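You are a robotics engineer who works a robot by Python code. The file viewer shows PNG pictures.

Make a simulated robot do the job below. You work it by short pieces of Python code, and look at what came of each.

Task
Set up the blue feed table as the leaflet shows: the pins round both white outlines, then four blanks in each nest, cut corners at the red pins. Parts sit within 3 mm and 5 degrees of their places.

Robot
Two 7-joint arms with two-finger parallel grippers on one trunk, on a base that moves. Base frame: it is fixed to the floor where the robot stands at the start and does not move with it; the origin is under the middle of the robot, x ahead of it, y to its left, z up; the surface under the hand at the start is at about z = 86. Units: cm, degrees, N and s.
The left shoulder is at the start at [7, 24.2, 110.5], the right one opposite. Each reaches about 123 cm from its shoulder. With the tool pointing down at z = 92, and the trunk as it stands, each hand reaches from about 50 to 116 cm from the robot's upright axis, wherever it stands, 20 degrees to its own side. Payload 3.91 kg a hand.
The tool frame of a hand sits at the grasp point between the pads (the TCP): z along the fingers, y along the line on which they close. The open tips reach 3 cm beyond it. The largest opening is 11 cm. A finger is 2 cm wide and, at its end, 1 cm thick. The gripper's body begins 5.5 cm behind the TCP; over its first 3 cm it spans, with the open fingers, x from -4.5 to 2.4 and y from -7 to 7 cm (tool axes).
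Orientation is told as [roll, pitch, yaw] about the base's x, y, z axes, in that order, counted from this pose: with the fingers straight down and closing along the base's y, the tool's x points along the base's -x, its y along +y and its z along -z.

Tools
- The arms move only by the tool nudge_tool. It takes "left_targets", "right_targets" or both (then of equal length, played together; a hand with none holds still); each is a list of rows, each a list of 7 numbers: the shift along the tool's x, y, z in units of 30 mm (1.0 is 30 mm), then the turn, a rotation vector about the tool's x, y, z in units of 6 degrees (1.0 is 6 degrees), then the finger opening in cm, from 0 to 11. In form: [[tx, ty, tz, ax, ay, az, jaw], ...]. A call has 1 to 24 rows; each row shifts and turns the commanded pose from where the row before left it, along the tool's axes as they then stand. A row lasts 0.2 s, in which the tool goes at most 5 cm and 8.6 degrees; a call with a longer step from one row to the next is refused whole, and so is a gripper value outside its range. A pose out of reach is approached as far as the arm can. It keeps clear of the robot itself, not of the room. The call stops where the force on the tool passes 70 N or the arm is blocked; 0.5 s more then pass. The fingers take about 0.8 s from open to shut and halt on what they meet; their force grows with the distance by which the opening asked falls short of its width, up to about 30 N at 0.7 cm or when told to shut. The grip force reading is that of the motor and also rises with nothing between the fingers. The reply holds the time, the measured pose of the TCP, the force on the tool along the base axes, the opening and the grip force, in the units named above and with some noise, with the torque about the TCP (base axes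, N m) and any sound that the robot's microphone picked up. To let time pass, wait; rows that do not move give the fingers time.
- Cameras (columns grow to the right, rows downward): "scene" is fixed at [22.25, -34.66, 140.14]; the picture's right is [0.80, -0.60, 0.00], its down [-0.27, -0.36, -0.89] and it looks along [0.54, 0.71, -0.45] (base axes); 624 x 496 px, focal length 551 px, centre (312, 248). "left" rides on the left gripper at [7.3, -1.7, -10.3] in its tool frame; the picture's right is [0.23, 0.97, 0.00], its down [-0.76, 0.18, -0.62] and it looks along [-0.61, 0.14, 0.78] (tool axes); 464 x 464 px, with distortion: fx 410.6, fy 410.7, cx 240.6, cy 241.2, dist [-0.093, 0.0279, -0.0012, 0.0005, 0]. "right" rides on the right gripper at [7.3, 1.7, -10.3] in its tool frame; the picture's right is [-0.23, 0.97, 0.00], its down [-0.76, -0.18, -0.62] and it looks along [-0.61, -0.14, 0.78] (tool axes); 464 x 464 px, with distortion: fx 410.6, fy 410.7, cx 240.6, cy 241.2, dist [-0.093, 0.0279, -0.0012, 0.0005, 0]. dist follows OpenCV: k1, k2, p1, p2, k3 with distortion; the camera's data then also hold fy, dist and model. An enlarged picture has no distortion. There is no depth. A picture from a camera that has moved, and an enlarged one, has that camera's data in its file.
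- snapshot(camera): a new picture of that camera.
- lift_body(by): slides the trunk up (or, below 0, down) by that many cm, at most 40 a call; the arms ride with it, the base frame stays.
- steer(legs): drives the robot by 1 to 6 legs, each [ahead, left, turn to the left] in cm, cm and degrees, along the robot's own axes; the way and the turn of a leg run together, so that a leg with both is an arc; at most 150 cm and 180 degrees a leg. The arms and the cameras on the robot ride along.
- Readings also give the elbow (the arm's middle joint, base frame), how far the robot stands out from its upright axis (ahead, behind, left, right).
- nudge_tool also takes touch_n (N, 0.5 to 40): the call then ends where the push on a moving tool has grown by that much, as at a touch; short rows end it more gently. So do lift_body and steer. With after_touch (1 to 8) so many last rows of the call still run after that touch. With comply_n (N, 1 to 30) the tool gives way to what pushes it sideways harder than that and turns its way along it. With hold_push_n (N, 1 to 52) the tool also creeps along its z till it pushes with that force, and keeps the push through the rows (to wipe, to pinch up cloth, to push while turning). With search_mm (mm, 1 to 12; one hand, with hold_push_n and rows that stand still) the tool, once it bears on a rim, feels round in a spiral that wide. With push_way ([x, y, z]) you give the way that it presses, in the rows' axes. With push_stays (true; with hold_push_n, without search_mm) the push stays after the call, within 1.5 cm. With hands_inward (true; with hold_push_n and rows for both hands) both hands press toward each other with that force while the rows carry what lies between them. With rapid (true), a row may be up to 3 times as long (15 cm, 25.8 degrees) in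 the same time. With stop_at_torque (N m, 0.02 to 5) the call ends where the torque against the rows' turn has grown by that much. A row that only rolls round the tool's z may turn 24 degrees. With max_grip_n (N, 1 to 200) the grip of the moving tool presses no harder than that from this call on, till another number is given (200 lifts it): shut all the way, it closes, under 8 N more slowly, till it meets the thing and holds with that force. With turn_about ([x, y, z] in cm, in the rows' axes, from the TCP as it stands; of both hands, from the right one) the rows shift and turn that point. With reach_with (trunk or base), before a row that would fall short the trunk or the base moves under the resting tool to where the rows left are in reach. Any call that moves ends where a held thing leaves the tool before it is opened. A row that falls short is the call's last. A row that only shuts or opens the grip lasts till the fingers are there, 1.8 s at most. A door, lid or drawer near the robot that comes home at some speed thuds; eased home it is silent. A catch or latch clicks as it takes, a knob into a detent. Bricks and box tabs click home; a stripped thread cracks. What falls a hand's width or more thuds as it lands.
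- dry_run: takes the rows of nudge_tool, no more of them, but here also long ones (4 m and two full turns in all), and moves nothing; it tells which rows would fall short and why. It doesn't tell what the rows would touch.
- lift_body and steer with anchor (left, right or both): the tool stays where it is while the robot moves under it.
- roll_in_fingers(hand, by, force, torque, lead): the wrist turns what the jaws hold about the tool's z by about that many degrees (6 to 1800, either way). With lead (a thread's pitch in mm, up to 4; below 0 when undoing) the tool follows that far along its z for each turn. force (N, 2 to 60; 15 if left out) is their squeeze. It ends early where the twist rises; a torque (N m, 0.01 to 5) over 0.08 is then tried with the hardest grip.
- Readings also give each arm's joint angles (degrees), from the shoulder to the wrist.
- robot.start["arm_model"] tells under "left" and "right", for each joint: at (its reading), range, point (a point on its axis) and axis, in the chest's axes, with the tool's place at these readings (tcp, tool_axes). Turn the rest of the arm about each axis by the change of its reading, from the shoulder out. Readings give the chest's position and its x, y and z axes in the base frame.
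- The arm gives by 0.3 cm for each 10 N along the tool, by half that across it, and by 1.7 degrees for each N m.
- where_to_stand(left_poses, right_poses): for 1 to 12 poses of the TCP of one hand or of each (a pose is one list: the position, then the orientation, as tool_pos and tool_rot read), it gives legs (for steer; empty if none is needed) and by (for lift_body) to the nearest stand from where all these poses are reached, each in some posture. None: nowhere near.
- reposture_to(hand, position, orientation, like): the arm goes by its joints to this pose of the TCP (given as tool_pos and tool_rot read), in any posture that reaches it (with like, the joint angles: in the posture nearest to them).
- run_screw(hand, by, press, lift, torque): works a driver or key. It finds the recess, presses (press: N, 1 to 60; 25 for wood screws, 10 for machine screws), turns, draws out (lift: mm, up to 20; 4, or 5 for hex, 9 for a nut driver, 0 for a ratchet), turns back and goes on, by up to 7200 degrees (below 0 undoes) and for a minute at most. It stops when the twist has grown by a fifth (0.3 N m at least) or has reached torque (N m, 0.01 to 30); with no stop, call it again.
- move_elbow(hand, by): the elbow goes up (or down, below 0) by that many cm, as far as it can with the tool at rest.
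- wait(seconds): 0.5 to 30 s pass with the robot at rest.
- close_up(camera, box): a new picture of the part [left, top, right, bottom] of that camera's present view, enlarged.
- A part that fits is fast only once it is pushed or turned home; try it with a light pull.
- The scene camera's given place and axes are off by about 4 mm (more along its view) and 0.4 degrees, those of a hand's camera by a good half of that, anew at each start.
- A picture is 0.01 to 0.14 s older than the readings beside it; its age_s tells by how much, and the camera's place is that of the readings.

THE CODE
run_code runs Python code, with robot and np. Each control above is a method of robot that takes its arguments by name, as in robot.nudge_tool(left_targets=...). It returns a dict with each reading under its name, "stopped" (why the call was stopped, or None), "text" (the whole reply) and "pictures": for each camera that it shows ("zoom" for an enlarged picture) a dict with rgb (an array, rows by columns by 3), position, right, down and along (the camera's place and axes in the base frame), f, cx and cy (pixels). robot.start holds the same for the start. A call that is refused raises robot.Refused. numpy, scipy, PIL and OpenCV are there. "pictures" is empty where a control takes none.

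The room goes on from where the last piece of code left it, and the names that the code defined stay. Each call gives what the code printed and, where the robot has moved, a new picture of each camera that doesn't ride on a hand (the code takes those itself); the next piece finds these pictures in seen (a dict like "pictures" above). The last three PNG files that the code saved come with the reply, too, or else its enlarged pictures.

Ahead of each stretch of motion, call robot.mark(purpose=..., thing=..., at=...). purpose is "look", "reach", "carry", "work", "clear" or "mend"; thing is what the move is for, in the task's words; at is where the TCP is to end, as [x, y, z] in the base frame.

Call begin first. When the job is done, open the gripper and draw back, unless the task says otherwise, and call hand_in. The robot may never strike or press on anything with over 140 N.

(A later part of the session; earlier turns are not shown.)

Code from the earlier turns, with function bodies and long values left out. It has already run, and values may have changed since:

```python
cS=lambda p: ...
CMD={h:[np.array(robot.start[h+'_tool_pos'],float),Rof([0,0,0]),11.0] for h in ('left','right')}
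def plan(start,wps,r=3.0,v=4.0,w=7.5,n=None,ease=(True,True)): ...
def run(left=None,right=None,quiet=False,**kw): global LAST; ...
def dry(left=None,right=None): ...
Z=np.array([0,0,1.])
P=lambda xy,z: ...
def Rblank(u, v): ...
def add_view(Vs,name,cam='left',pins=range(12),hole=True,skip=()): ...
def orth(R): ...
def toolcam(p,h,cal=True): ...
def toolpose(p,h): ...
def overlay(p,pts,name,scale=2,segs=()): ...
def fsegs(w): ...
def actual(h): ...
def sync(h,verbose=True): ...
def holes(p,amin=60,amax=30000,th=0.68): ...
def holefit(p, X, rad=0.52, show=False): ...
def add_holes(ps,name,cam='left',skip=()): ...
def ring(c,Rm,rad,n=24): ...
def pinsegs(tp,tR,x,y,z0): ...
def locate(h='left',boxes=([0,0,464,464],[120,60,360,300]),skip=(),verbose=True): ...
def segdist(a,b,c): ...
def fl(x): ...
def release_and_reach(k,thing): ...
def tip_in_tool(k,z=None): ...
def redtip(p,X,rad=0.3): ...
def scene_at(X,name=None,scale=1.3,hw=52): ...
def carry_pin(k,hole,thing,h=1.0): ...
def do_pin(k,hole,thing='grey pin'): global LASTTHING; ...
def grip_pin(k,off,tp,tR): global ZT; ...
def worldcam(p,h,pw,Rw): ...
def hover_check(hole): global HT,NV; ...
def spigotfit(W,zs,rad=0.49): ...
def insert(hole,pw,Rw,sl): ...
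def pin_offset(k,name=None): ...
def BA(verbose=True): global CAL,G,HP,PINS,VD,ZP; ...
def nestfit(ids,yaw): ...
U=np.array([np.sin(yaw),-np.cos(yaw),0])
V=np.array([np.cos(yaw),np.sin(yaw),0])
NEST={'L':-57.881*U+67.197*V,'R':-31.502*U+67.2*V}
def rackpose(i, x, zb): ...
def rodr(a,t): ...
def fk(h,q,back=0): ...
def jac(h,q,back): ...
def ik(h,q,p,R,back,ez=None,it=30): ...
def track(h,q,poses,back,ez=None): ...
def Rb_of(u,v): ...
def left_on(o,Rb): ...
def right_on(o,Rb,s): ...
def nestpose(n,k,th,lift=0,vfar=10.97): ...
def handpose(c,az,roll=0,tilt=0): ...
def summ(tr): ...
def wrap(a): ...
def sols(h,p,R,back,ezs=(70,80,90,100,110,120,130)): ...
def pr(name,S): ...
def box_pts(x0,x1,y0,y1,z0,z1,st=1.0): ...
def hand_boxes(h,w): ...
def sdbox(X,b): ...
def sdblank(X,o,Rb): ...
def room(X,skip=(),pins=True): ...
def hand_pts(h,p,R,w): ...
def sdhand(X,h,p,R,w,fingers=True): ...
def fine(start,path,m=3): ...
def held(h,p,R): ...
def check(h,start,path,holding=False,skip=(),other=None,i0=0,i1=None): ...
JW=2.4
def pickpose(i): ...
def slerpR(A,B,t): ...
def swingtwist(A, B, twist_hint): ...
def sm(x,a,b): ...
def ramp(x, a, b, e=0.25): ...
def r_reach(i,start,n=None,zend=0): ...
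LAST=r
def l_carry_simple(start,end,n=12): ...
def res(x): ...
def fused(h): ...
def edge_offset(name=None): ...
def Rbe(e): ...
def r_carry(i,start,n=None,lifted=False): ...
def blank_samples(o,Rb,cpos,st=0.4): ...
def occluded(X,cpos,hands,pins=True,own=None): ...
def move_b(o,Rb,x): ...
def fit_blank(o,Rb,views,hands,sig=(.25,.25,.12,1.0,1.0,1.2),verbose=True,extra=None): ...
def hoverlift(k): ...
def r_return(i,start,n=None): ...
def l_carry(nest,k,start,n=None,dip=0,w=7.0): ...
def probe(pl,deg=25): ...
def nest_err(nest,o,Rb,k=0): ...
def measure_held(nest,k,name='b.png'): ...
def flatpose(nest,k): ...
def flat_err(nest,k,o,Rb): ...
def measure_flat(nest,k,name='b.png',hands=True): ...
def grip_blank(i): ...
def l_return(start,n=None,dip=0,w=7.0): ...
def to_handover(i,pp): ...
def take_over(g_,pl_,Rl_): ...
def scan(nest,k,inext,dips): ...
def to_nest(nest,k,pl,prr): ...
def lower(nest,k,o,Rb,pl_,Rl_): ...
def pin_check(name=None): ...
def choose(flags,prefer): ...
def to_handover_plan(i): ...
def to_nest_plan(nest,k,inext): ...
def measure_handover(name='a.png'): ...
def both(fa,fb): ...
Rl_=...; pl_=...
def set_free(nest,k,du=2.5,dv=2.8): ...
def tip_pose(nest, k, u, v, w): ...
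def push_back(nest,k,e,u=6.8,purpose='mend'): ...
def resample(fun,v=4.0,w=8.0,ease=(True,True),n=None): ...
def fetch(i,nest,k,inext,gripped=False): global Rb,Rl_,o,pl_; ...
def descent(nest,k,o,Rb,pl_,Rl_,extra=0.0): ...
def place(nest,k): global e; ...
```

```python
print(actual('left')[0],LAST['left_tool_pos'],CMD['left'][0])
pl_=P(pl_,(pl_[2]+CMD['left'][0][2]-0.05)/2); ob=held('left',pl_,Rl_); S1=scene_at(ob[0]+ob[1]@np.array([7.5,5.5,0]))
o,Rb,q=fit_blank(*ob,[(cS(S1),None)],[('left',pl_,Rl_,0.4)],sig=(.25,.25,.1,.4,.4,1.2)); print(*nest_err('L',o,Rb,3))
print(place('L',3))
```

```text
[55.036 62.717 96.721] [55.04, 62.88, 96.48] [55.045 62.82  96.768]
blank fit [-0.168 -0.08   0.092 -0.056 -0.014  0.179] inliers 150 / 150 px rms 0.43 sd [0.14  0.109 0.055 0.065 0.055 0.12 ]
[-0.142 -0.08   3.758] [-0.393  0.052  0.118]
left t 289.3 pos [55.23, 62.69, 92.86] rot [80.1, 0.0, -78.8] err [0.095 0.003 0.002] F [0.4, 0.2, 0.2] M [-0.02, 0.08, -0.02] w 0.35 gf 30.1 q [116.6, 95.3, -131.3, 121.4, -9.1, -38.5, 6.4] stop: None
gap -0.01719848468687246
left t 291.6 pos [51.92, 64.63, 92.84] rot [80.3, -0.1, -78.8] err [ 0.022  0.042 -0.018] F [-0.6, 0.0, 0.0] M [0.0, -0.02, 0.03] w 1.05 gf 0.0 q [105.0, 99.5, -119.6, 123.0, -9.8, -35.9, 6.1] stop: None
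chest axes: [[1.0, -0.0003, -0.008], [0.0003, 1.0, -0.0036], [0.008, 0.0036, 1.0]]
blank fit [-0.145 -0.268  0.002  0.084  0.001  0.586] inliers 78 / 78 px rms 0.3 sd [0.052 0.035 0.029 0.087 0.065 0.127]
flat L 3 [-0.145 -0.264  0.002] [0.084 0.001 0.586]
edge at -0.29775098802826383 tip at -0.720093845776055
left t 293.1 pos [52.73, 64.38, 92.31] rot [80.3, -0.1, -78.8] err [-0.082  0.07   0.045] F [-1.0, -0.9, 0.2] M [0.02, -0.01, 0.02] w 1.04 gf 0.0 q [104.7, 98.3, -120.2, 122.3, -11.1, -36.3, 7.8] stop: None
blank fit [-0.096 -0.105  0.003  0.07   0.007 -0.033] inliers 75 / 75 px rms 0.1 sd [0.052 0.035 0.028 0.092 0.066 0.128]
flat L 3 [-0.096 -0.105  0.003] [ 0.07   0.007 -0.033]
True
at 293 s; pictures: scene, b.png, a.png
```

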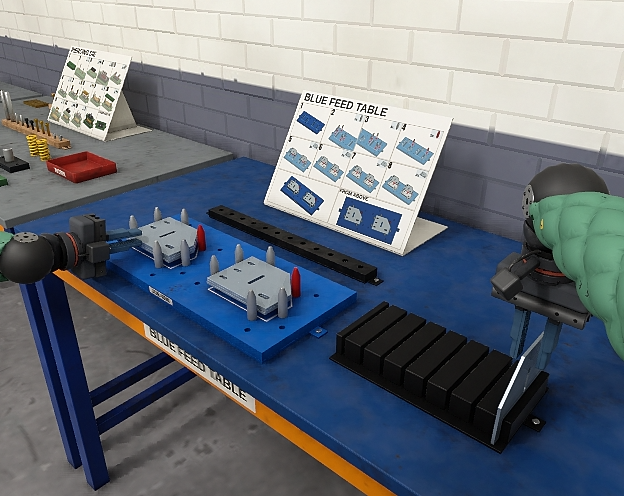

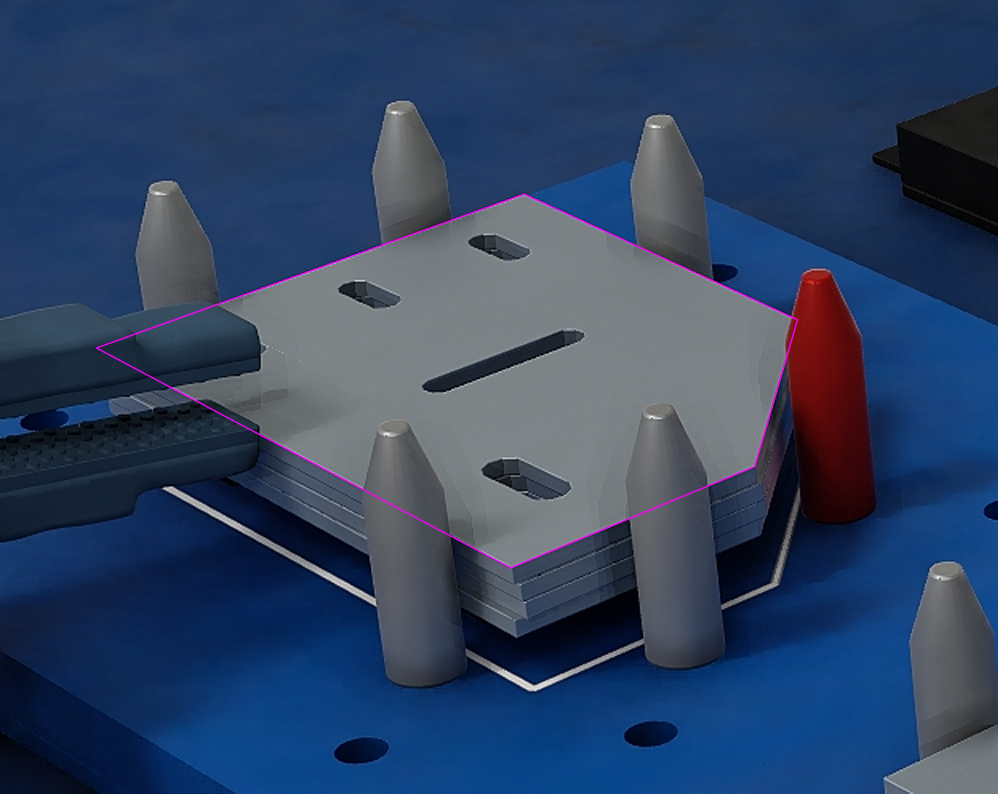

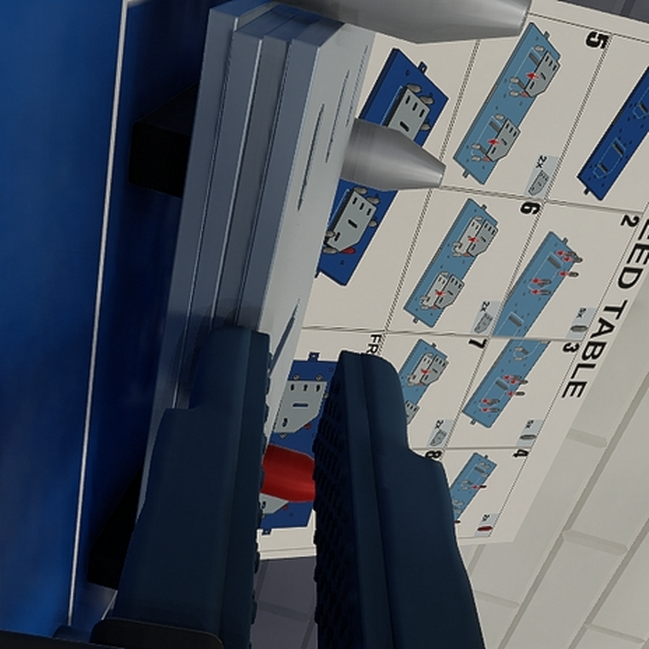

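```python
_rr=r_return
def r_return(i,start,n=None):
    if i<8: return _rr(i,start,n)
    p0,A,j=start; p1=p0-12*A[:,2]+5*Z
    return resample(lambda t:[P(p0+(p1-p0)*t,p0[2]+5*sm(t,0.3,1)),A,JW+2*sm(t,0.3,1)],v=2.5,n=n)
print(fetch(7,'R',3,8))
```

```text
edge y -0.12500000000000006 spread 0.01 z 0.527419618777003
predicted [-0.161 -0.084  0.028]
right t 293.8 pos [80.11, -6.83, 97.93] rot [-0.3, 0.2, 11.3] err [ 0.074 -0.05  -0.006] F [1.0, -0.1, -0.2] M [0.09, -0.02, -0.07] w 0.34 gf 30.2 q [99.4, 22.5, -97.9, 70.9, -80.6, 88.7, -143.7] stop: None
{-20: 'ny', -16: 'ny', -12: 'yy', -8: 'yy', -4: 'yy', 0: 'yy', 4: 'nn', 8: 'yy', 12: 'yy', 16: 'yy', 20: 'yy'}
dip -4 every row is in reach rapid False
right 18 rows {'blank-div': (4.9, 4.0), 'blank-otherhand': (2.7, 17.7)}
left 18 rows {'hand-table': (2.0, 0.0), 'hand-plate': (2.0, 0.0), 'hand-pins': (5.0, 0.0)}
left t 297.9 pos [57.34, 42.99, 110.06] rot [90.3, -30.1, -155.1] err [-0.011  0.021  0.06 ] F [0.1, -0.2, -0.4] M [0.02, -0.03, -0.03] w 2.38 gf 0.0 q [78.3, 83.8, -76.9, 109.3, -2.5, 39.6, 31.9] stop: None
right t 297.9 pos [64.67, 27.56, 109.91] rot [89.5, 30.1, 24.4] err [ 0.134 -0.002 -0.09 ] F [-0.1, 0.3, -3.1] M [-0.26, -0.14, -0.03] w 0.34 gf 29.1 q [74.0, 9.4, -64.0, 76.0, -34.4, 57.3, -128.9] stop: None
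[1.46, 77.73, 109.21] [44.54, -30.03, 97.09]
blank fit [ 0.011  0.024  0.026  0.59  -0.212 -0.019] inliers 95 / 97 px rms 0.5 sd [0.078 0.08  0.009 0.079 0.073 0.249]
grip offset [ 0.485 -0.139  4.548] [-0.543 -0.452 -0.407]
left t 299.7 pos [59.58, 39.03, 109.74] rot [90.4, -30.3, -155.1] err [0.027 0.146 0.027] F [0.5, -1.0, 0.2] M [-0.02, -0.02, 0.08] w 0.36 gf 29.8 q [78.1, 79.8, -76.6, 109.4, -3.9, 35.7, 33.0] stop: None
right t 299.7 pos [64.66, 27.58, 109.86] rot [89.4, 30.2, 24.4] err [ 0.124  0.018 -0.14 ] F [-2.2, 0.0, -4.8] M [-0.28, -0.08, 0.02] w 0.34 gf 29.6 q [74.0, 9.4, -64.0, 76.1, -34.4, 57.2, -128.9] stop: None
{-20: 'yyy', -16: 'yyy', -12: 'yyy', -8: 'yyy', -4: 'yyy', 0: 'yyy', 4: 'yyy', 8: 'nnn', 12: 'nnn', 16: 'nnn', 20: 'nnn'}
dip -4 every row is in reach
left 16 rows {'hand-plate': (4.1, 15.7), 'hand-pins': (4.4, 15.7), 'blank-pins': (1.0, 15.7), 'blank-otherhand': (1.6, 2.0)}
right 16 rows {}
left t 304.5 pos [60.24, 37.29, 96.71] rot [79.6, 0.3, -78.8] err [ 0.009  0.334 -0.058] F [0.1, -0.4, -0.2] M [-0.07, 0.26, -0.04] w 0.36 gf 29.9 q [60.5, 70.0, -68.9, 130.4, -1.1, -70.3, -5.1] stop: None
right t 304.5 pos [69.81, 16.75, 115.01] rot [89.8, 30.1, 24.8] err [0.203 0.064 0.01 ] F [0.2, 1.2, -0.1] M [0.01, 0.01, 0.01] w 4.37 gf 0.0 q [76.7, 15.3, -60.4, 73.5, -30.8, 65.6, -128.0] stop: None
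[11.73, 74.05, 100.82] [43.98, -35.15, 100.1]
blank fit [ 0.132  0.004  0.015 -0.14   0.042 -0.48 ] inliers 128 / 128 px rms 0.4 sd [0.084 0.093 0.047 0.077 0.06  0.129]
off nest (u,v,z),(rot) [-0.182  0.063  3.704] [-0.515  0.281 -0.491]
True
at 304 s; pictures: scene, a.png, b.png
```

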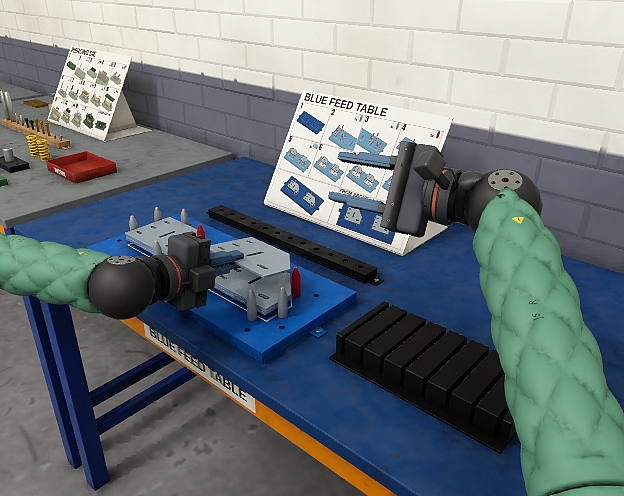

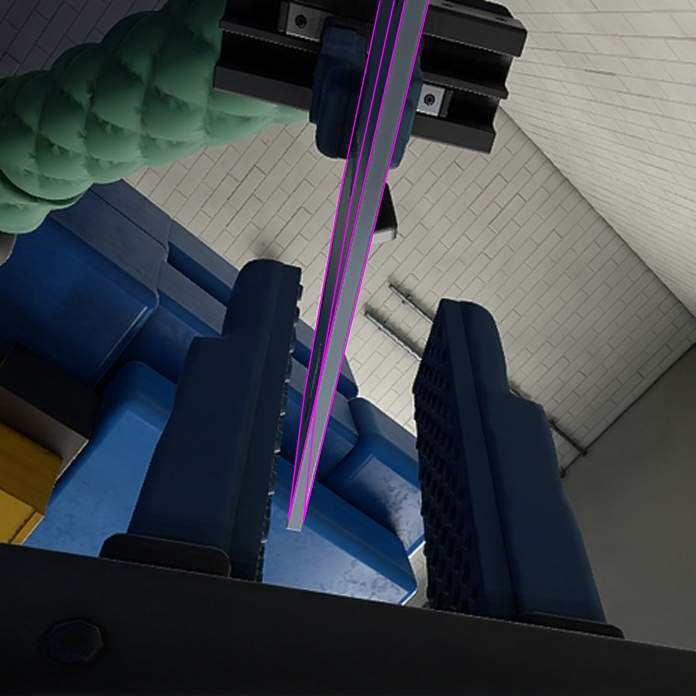

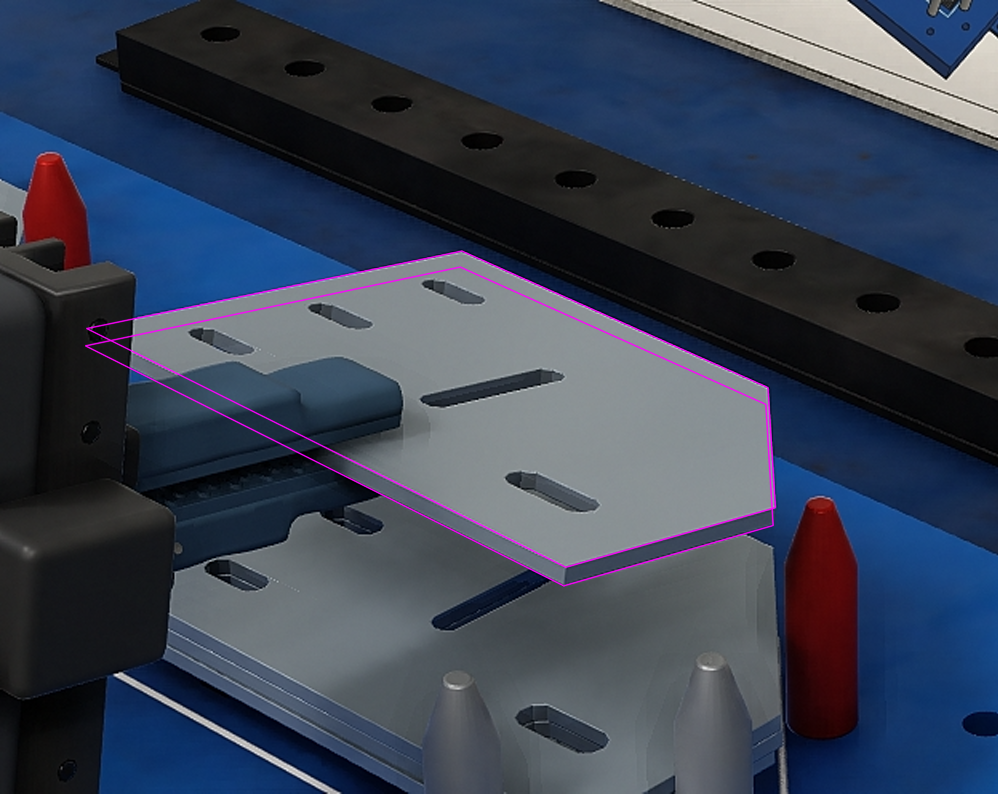

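```python
print(place('R',3))
```

```text
left t 306.6 pos [60.23, 36.94, 92.92] rot [80.1, -0.1, -78.3] err [ 0.025 -0.089 -0.019] F [-0.6, 1.2, -0.1] M [-0.06, 0.28, 0.01] w 0.36 gf 29.8 q [57.0, 69.0, -69.9, 129.3, -6.3, -70.2, -1.9] stop: None
gap 0.0034339988090437146
left t 308.9 pos [57.14, 38.85, 93.07] rot [80.7, -0.2, -78.3] err [ 0.171 -0.081  0.131] F [0.1, 0.1, 0.0] M [0.02, 0.04, -0.02] w 1.06 gf 0.1 q [55.0, 73.2, -69.5, 132.6, -7.9, -69.5, 0.3] stop: None
chest axes: [[1.0, -0.0003, -0.0095], [0.0002, 1.0, -0.0033], [0.0095, 0.0033, 0.9999]]
blank fit [-0.162 -0.324  0.002  0.104  0.016  0.63 ] inliers 87 / 88 px rms 0.13 sd [0.036 0.035 0.029 0.089 0.076 0.115]
flat R 3 [-0.162 -0.32   0.001] [0.104 0.016 0.63 ]
edge at -0.35596579202484396 tip at -0.778281837817651
left t 310.5 pos [57.81, 38.32, 92.09] rot [80.1, 0.3, -78.2] err [-0.188 -0.126 -0.175] F [-1.7, -0.4, 0.5] M [0.01, 0.01, 0.02] w 1.06 gf 0.1 q [54.8, 72.0, -69.6, 131.5, -7.8, -69.6, -0.6] stop: None
blank fit [-0.099 -0.193  0.001  0.097  0.012  0.477] inliers 89 / 89 px rms 0.13 sd [0.036 0.035 0.028 0.085 0.072 0.113]
flat R 3 [-0.099 -0.189  0.001] [0.097 0.012 0.477]
True
at 310 s; pictures: scene, b.png, a.png
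```

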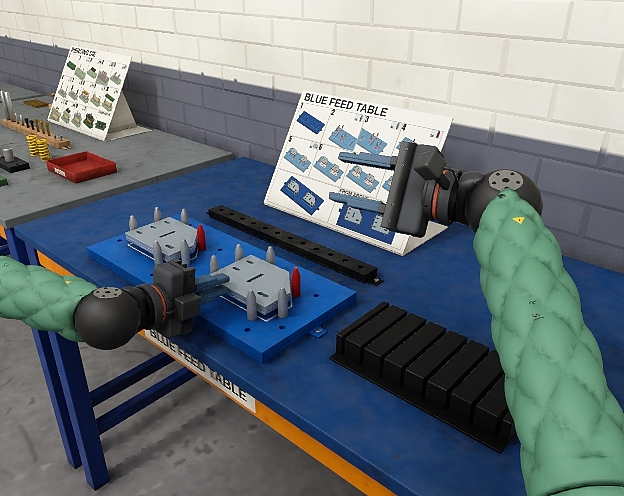

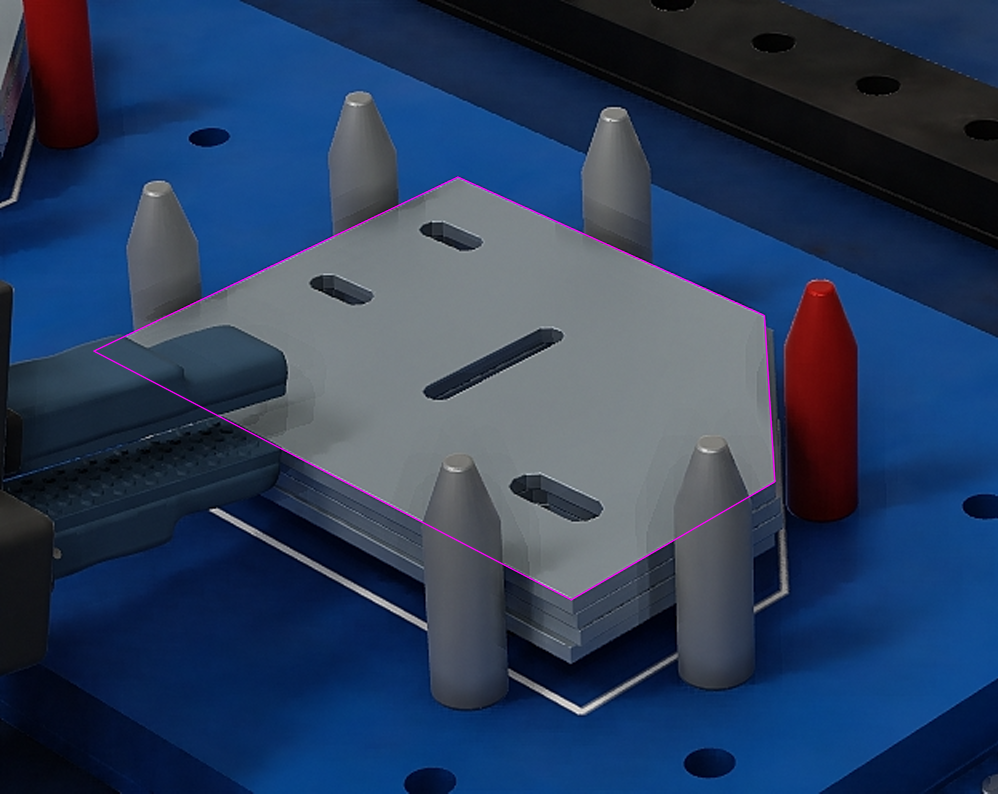

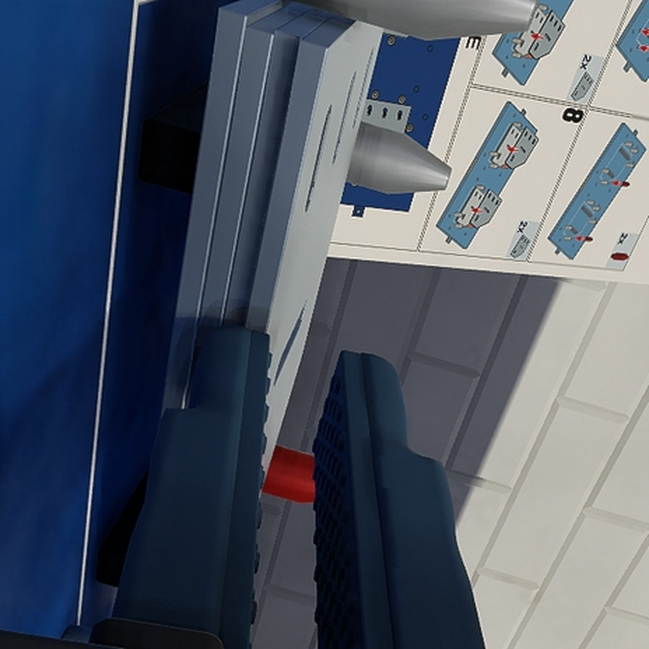

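```python
p0,Rc,w=CMD['left']; robot.mark(purpose='work',thing='blank',at=fl(p0+0.2*V))
r=run(left=[[p0+0.1*V,Rc,w],[p0+0.2*V,Rc,w]],touch_n=8)
e,q=measure_flat('R',3)
```

```text
left t 311.2 pos [58.1, 38.46, 92.28] rot [80.1, 0.3, -78.3] err [-0.094 -0.025  0.015] F [-1.9, -0.2, 1.6] M [-0.03, -0.02, 0.01] w 1.07 gf 0.0 q [56.1, 72.0, -71.0, 131.2, -7.8, -69.4, -0.1] stop: None
blank fit [-0.079  0.07   0.008  0.094  0.023  0.168] inliers 87 / 87 px rms 0.13 sd [0.037 0.036 0.029 0.089 0.074 0.114]
flat R 3 [-0.079  0.071  0.008] [0.094 0.023 0.168]
at 311 s; pictures: scene, b.png
```

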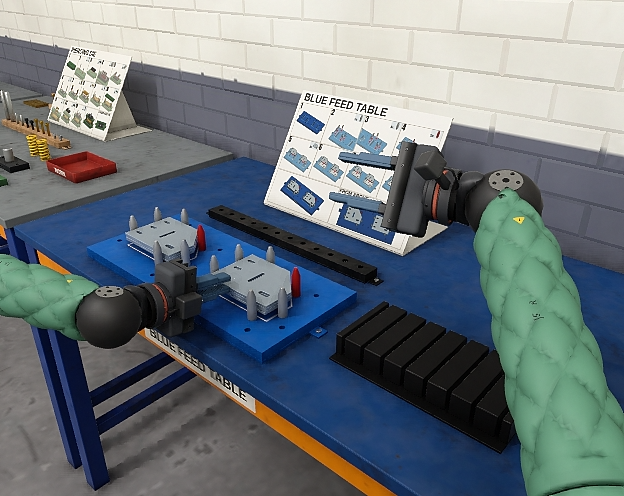

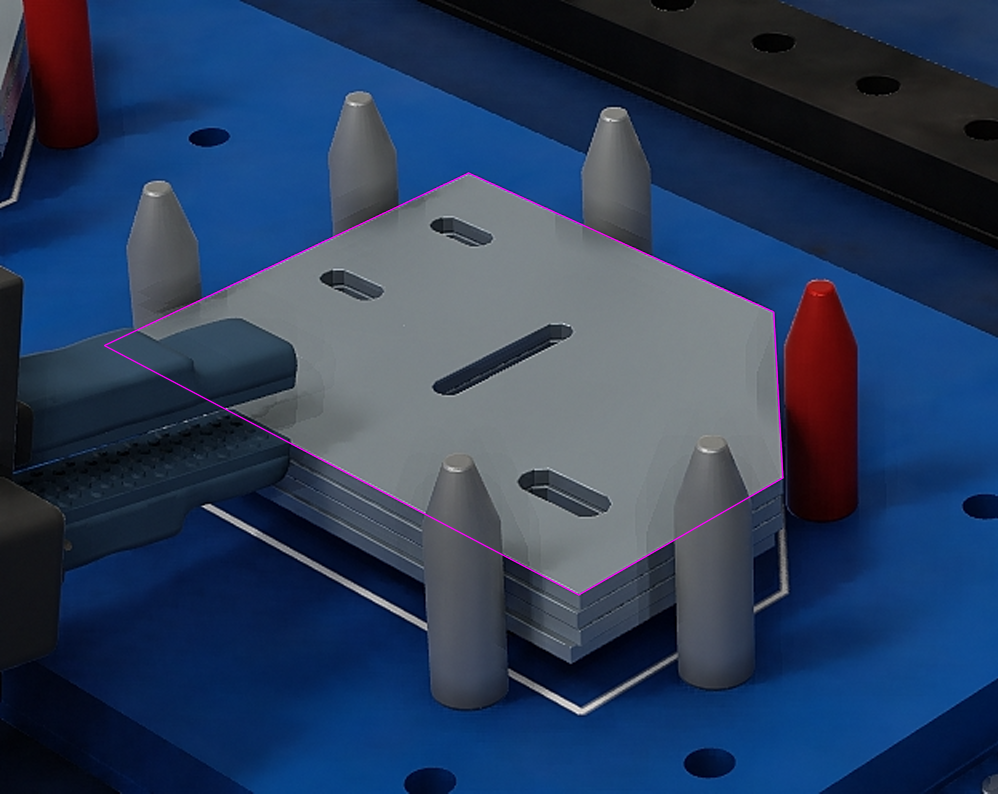

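```python
p0,Rc,w=CMD['left']; end=p0-6*V-4*U+20*Z
path=plan(CMD['left'],[[p0-4*V+0.3*Z,Rc,w],[p0-5*V+7*Z,Rc,3],[end,Rc,10]],r=[2,3],v=3.2)
d=dry(left=path); print(d); check('left',CMD['left'],path)
if d.startswith('every'):
    robot.mark(purpose='clear',thing='blank',at=fl(end))
    n=len(path); r=run(left=path,right=[[CMD['right'][0],CMD['right'][1],4.4+5.6*min(1,2*(j+1)/n)] for j in range(n)])
    measure_flat('L',3,None); measure_flat('R',3,None); pin_check('c.png')
    scene_at(NEST['L']+7.5*U+5*V+90.5*Z,'a.png',1.7,hw=52); scene_at(NEST['R']+7.5*U+5*V+90.5*Z,'b.png',1.7,hw=60)
```

```text
every row is in reach
left 10 rows {'hand-table': (1.9, 0.3), 'hand-plate': (1.9, 0.0), 'hand-pins': (4.9, 0.0)}
left t 313.8 pos [51.44, 41.22, 112.1] rot [79.7, 0.4, -78.7] err [-0.085 -0.008 -0.165] F [0.9, -0.2, 0.0] M [0.0, 0.02, 0.03] w 10.03 gf 0.1 q [69.3, 81.3, -59.3, 140.4, 19.3, -72.2, -13.1] stop: None
right t 313.8 pos [69.72, 16.81, 114.9] rot [89.9, 30.6, 24.7] err [ 0.113  0.124 -0.1  ] F [0.0, -0.3, 0.2] M [0.01, 0.01, -0.05] w 9.96 gf 0.1 q [76.7, 15.2, -60.4, 73.1, -30.8, 65.9, -127.8] stop: None
blank fit [-0.093 -0.087  0.008  0.104 -0.008 -0.074] inliers 97 / 97 px rms 0.14 sd [0.053 0.034 0.029 0.069 0.056 0.104]
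flat L 3 [-0.093 -0.088  0.009] [ 0.104 -0.008 -0.074]
blank fit [-0.071  0.081  0.015  0.122 -0.005  0.199] inliers 107 / 107 px rms 0.13 sd [0.04  0.037 0.031 0.072 0.067 0.098]
flat R 3 [-0.071  0.082  0.015] [ 0.122 -0.005  0.199]
at 314 s; pictures: scene, c.png, a.png, b.png
```

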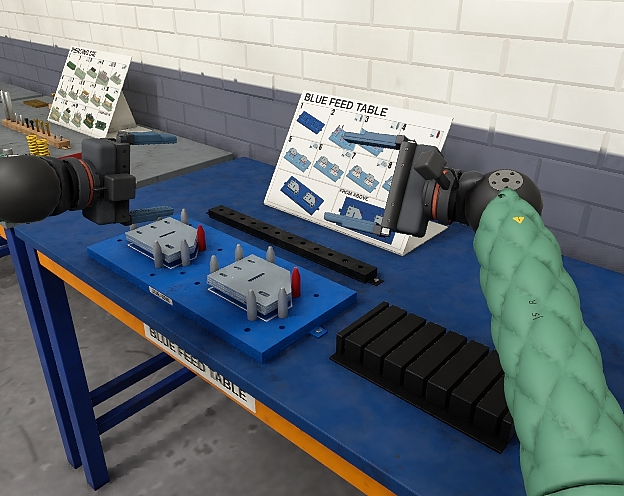

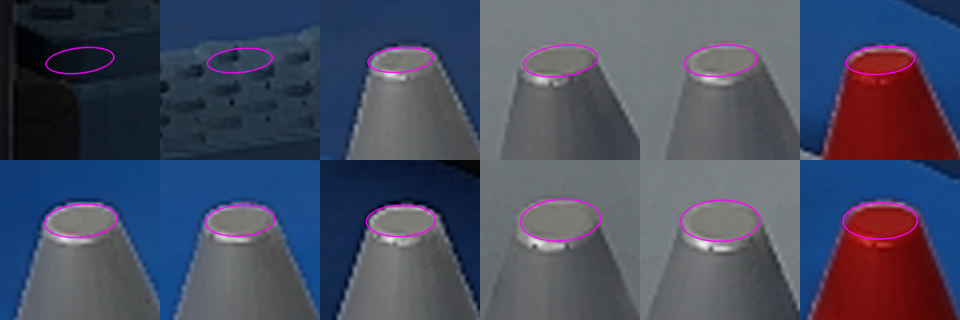

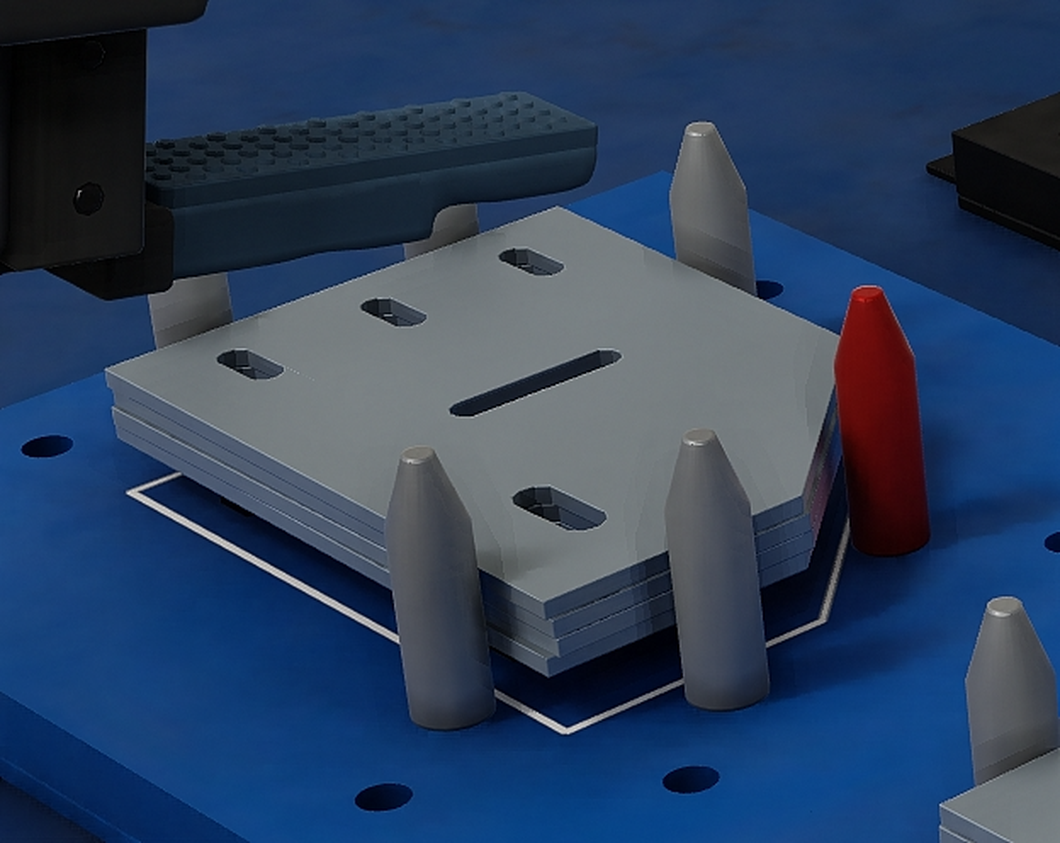

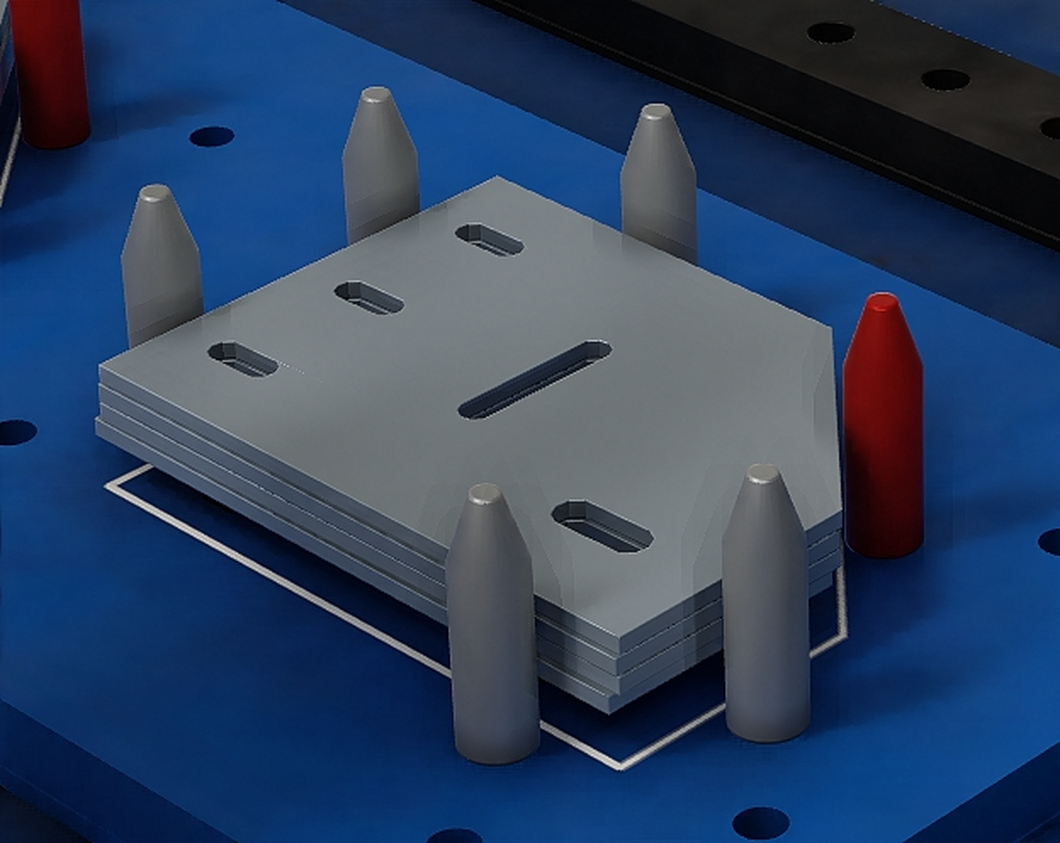

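Request:
hand_in()

```text
Handed in.
```

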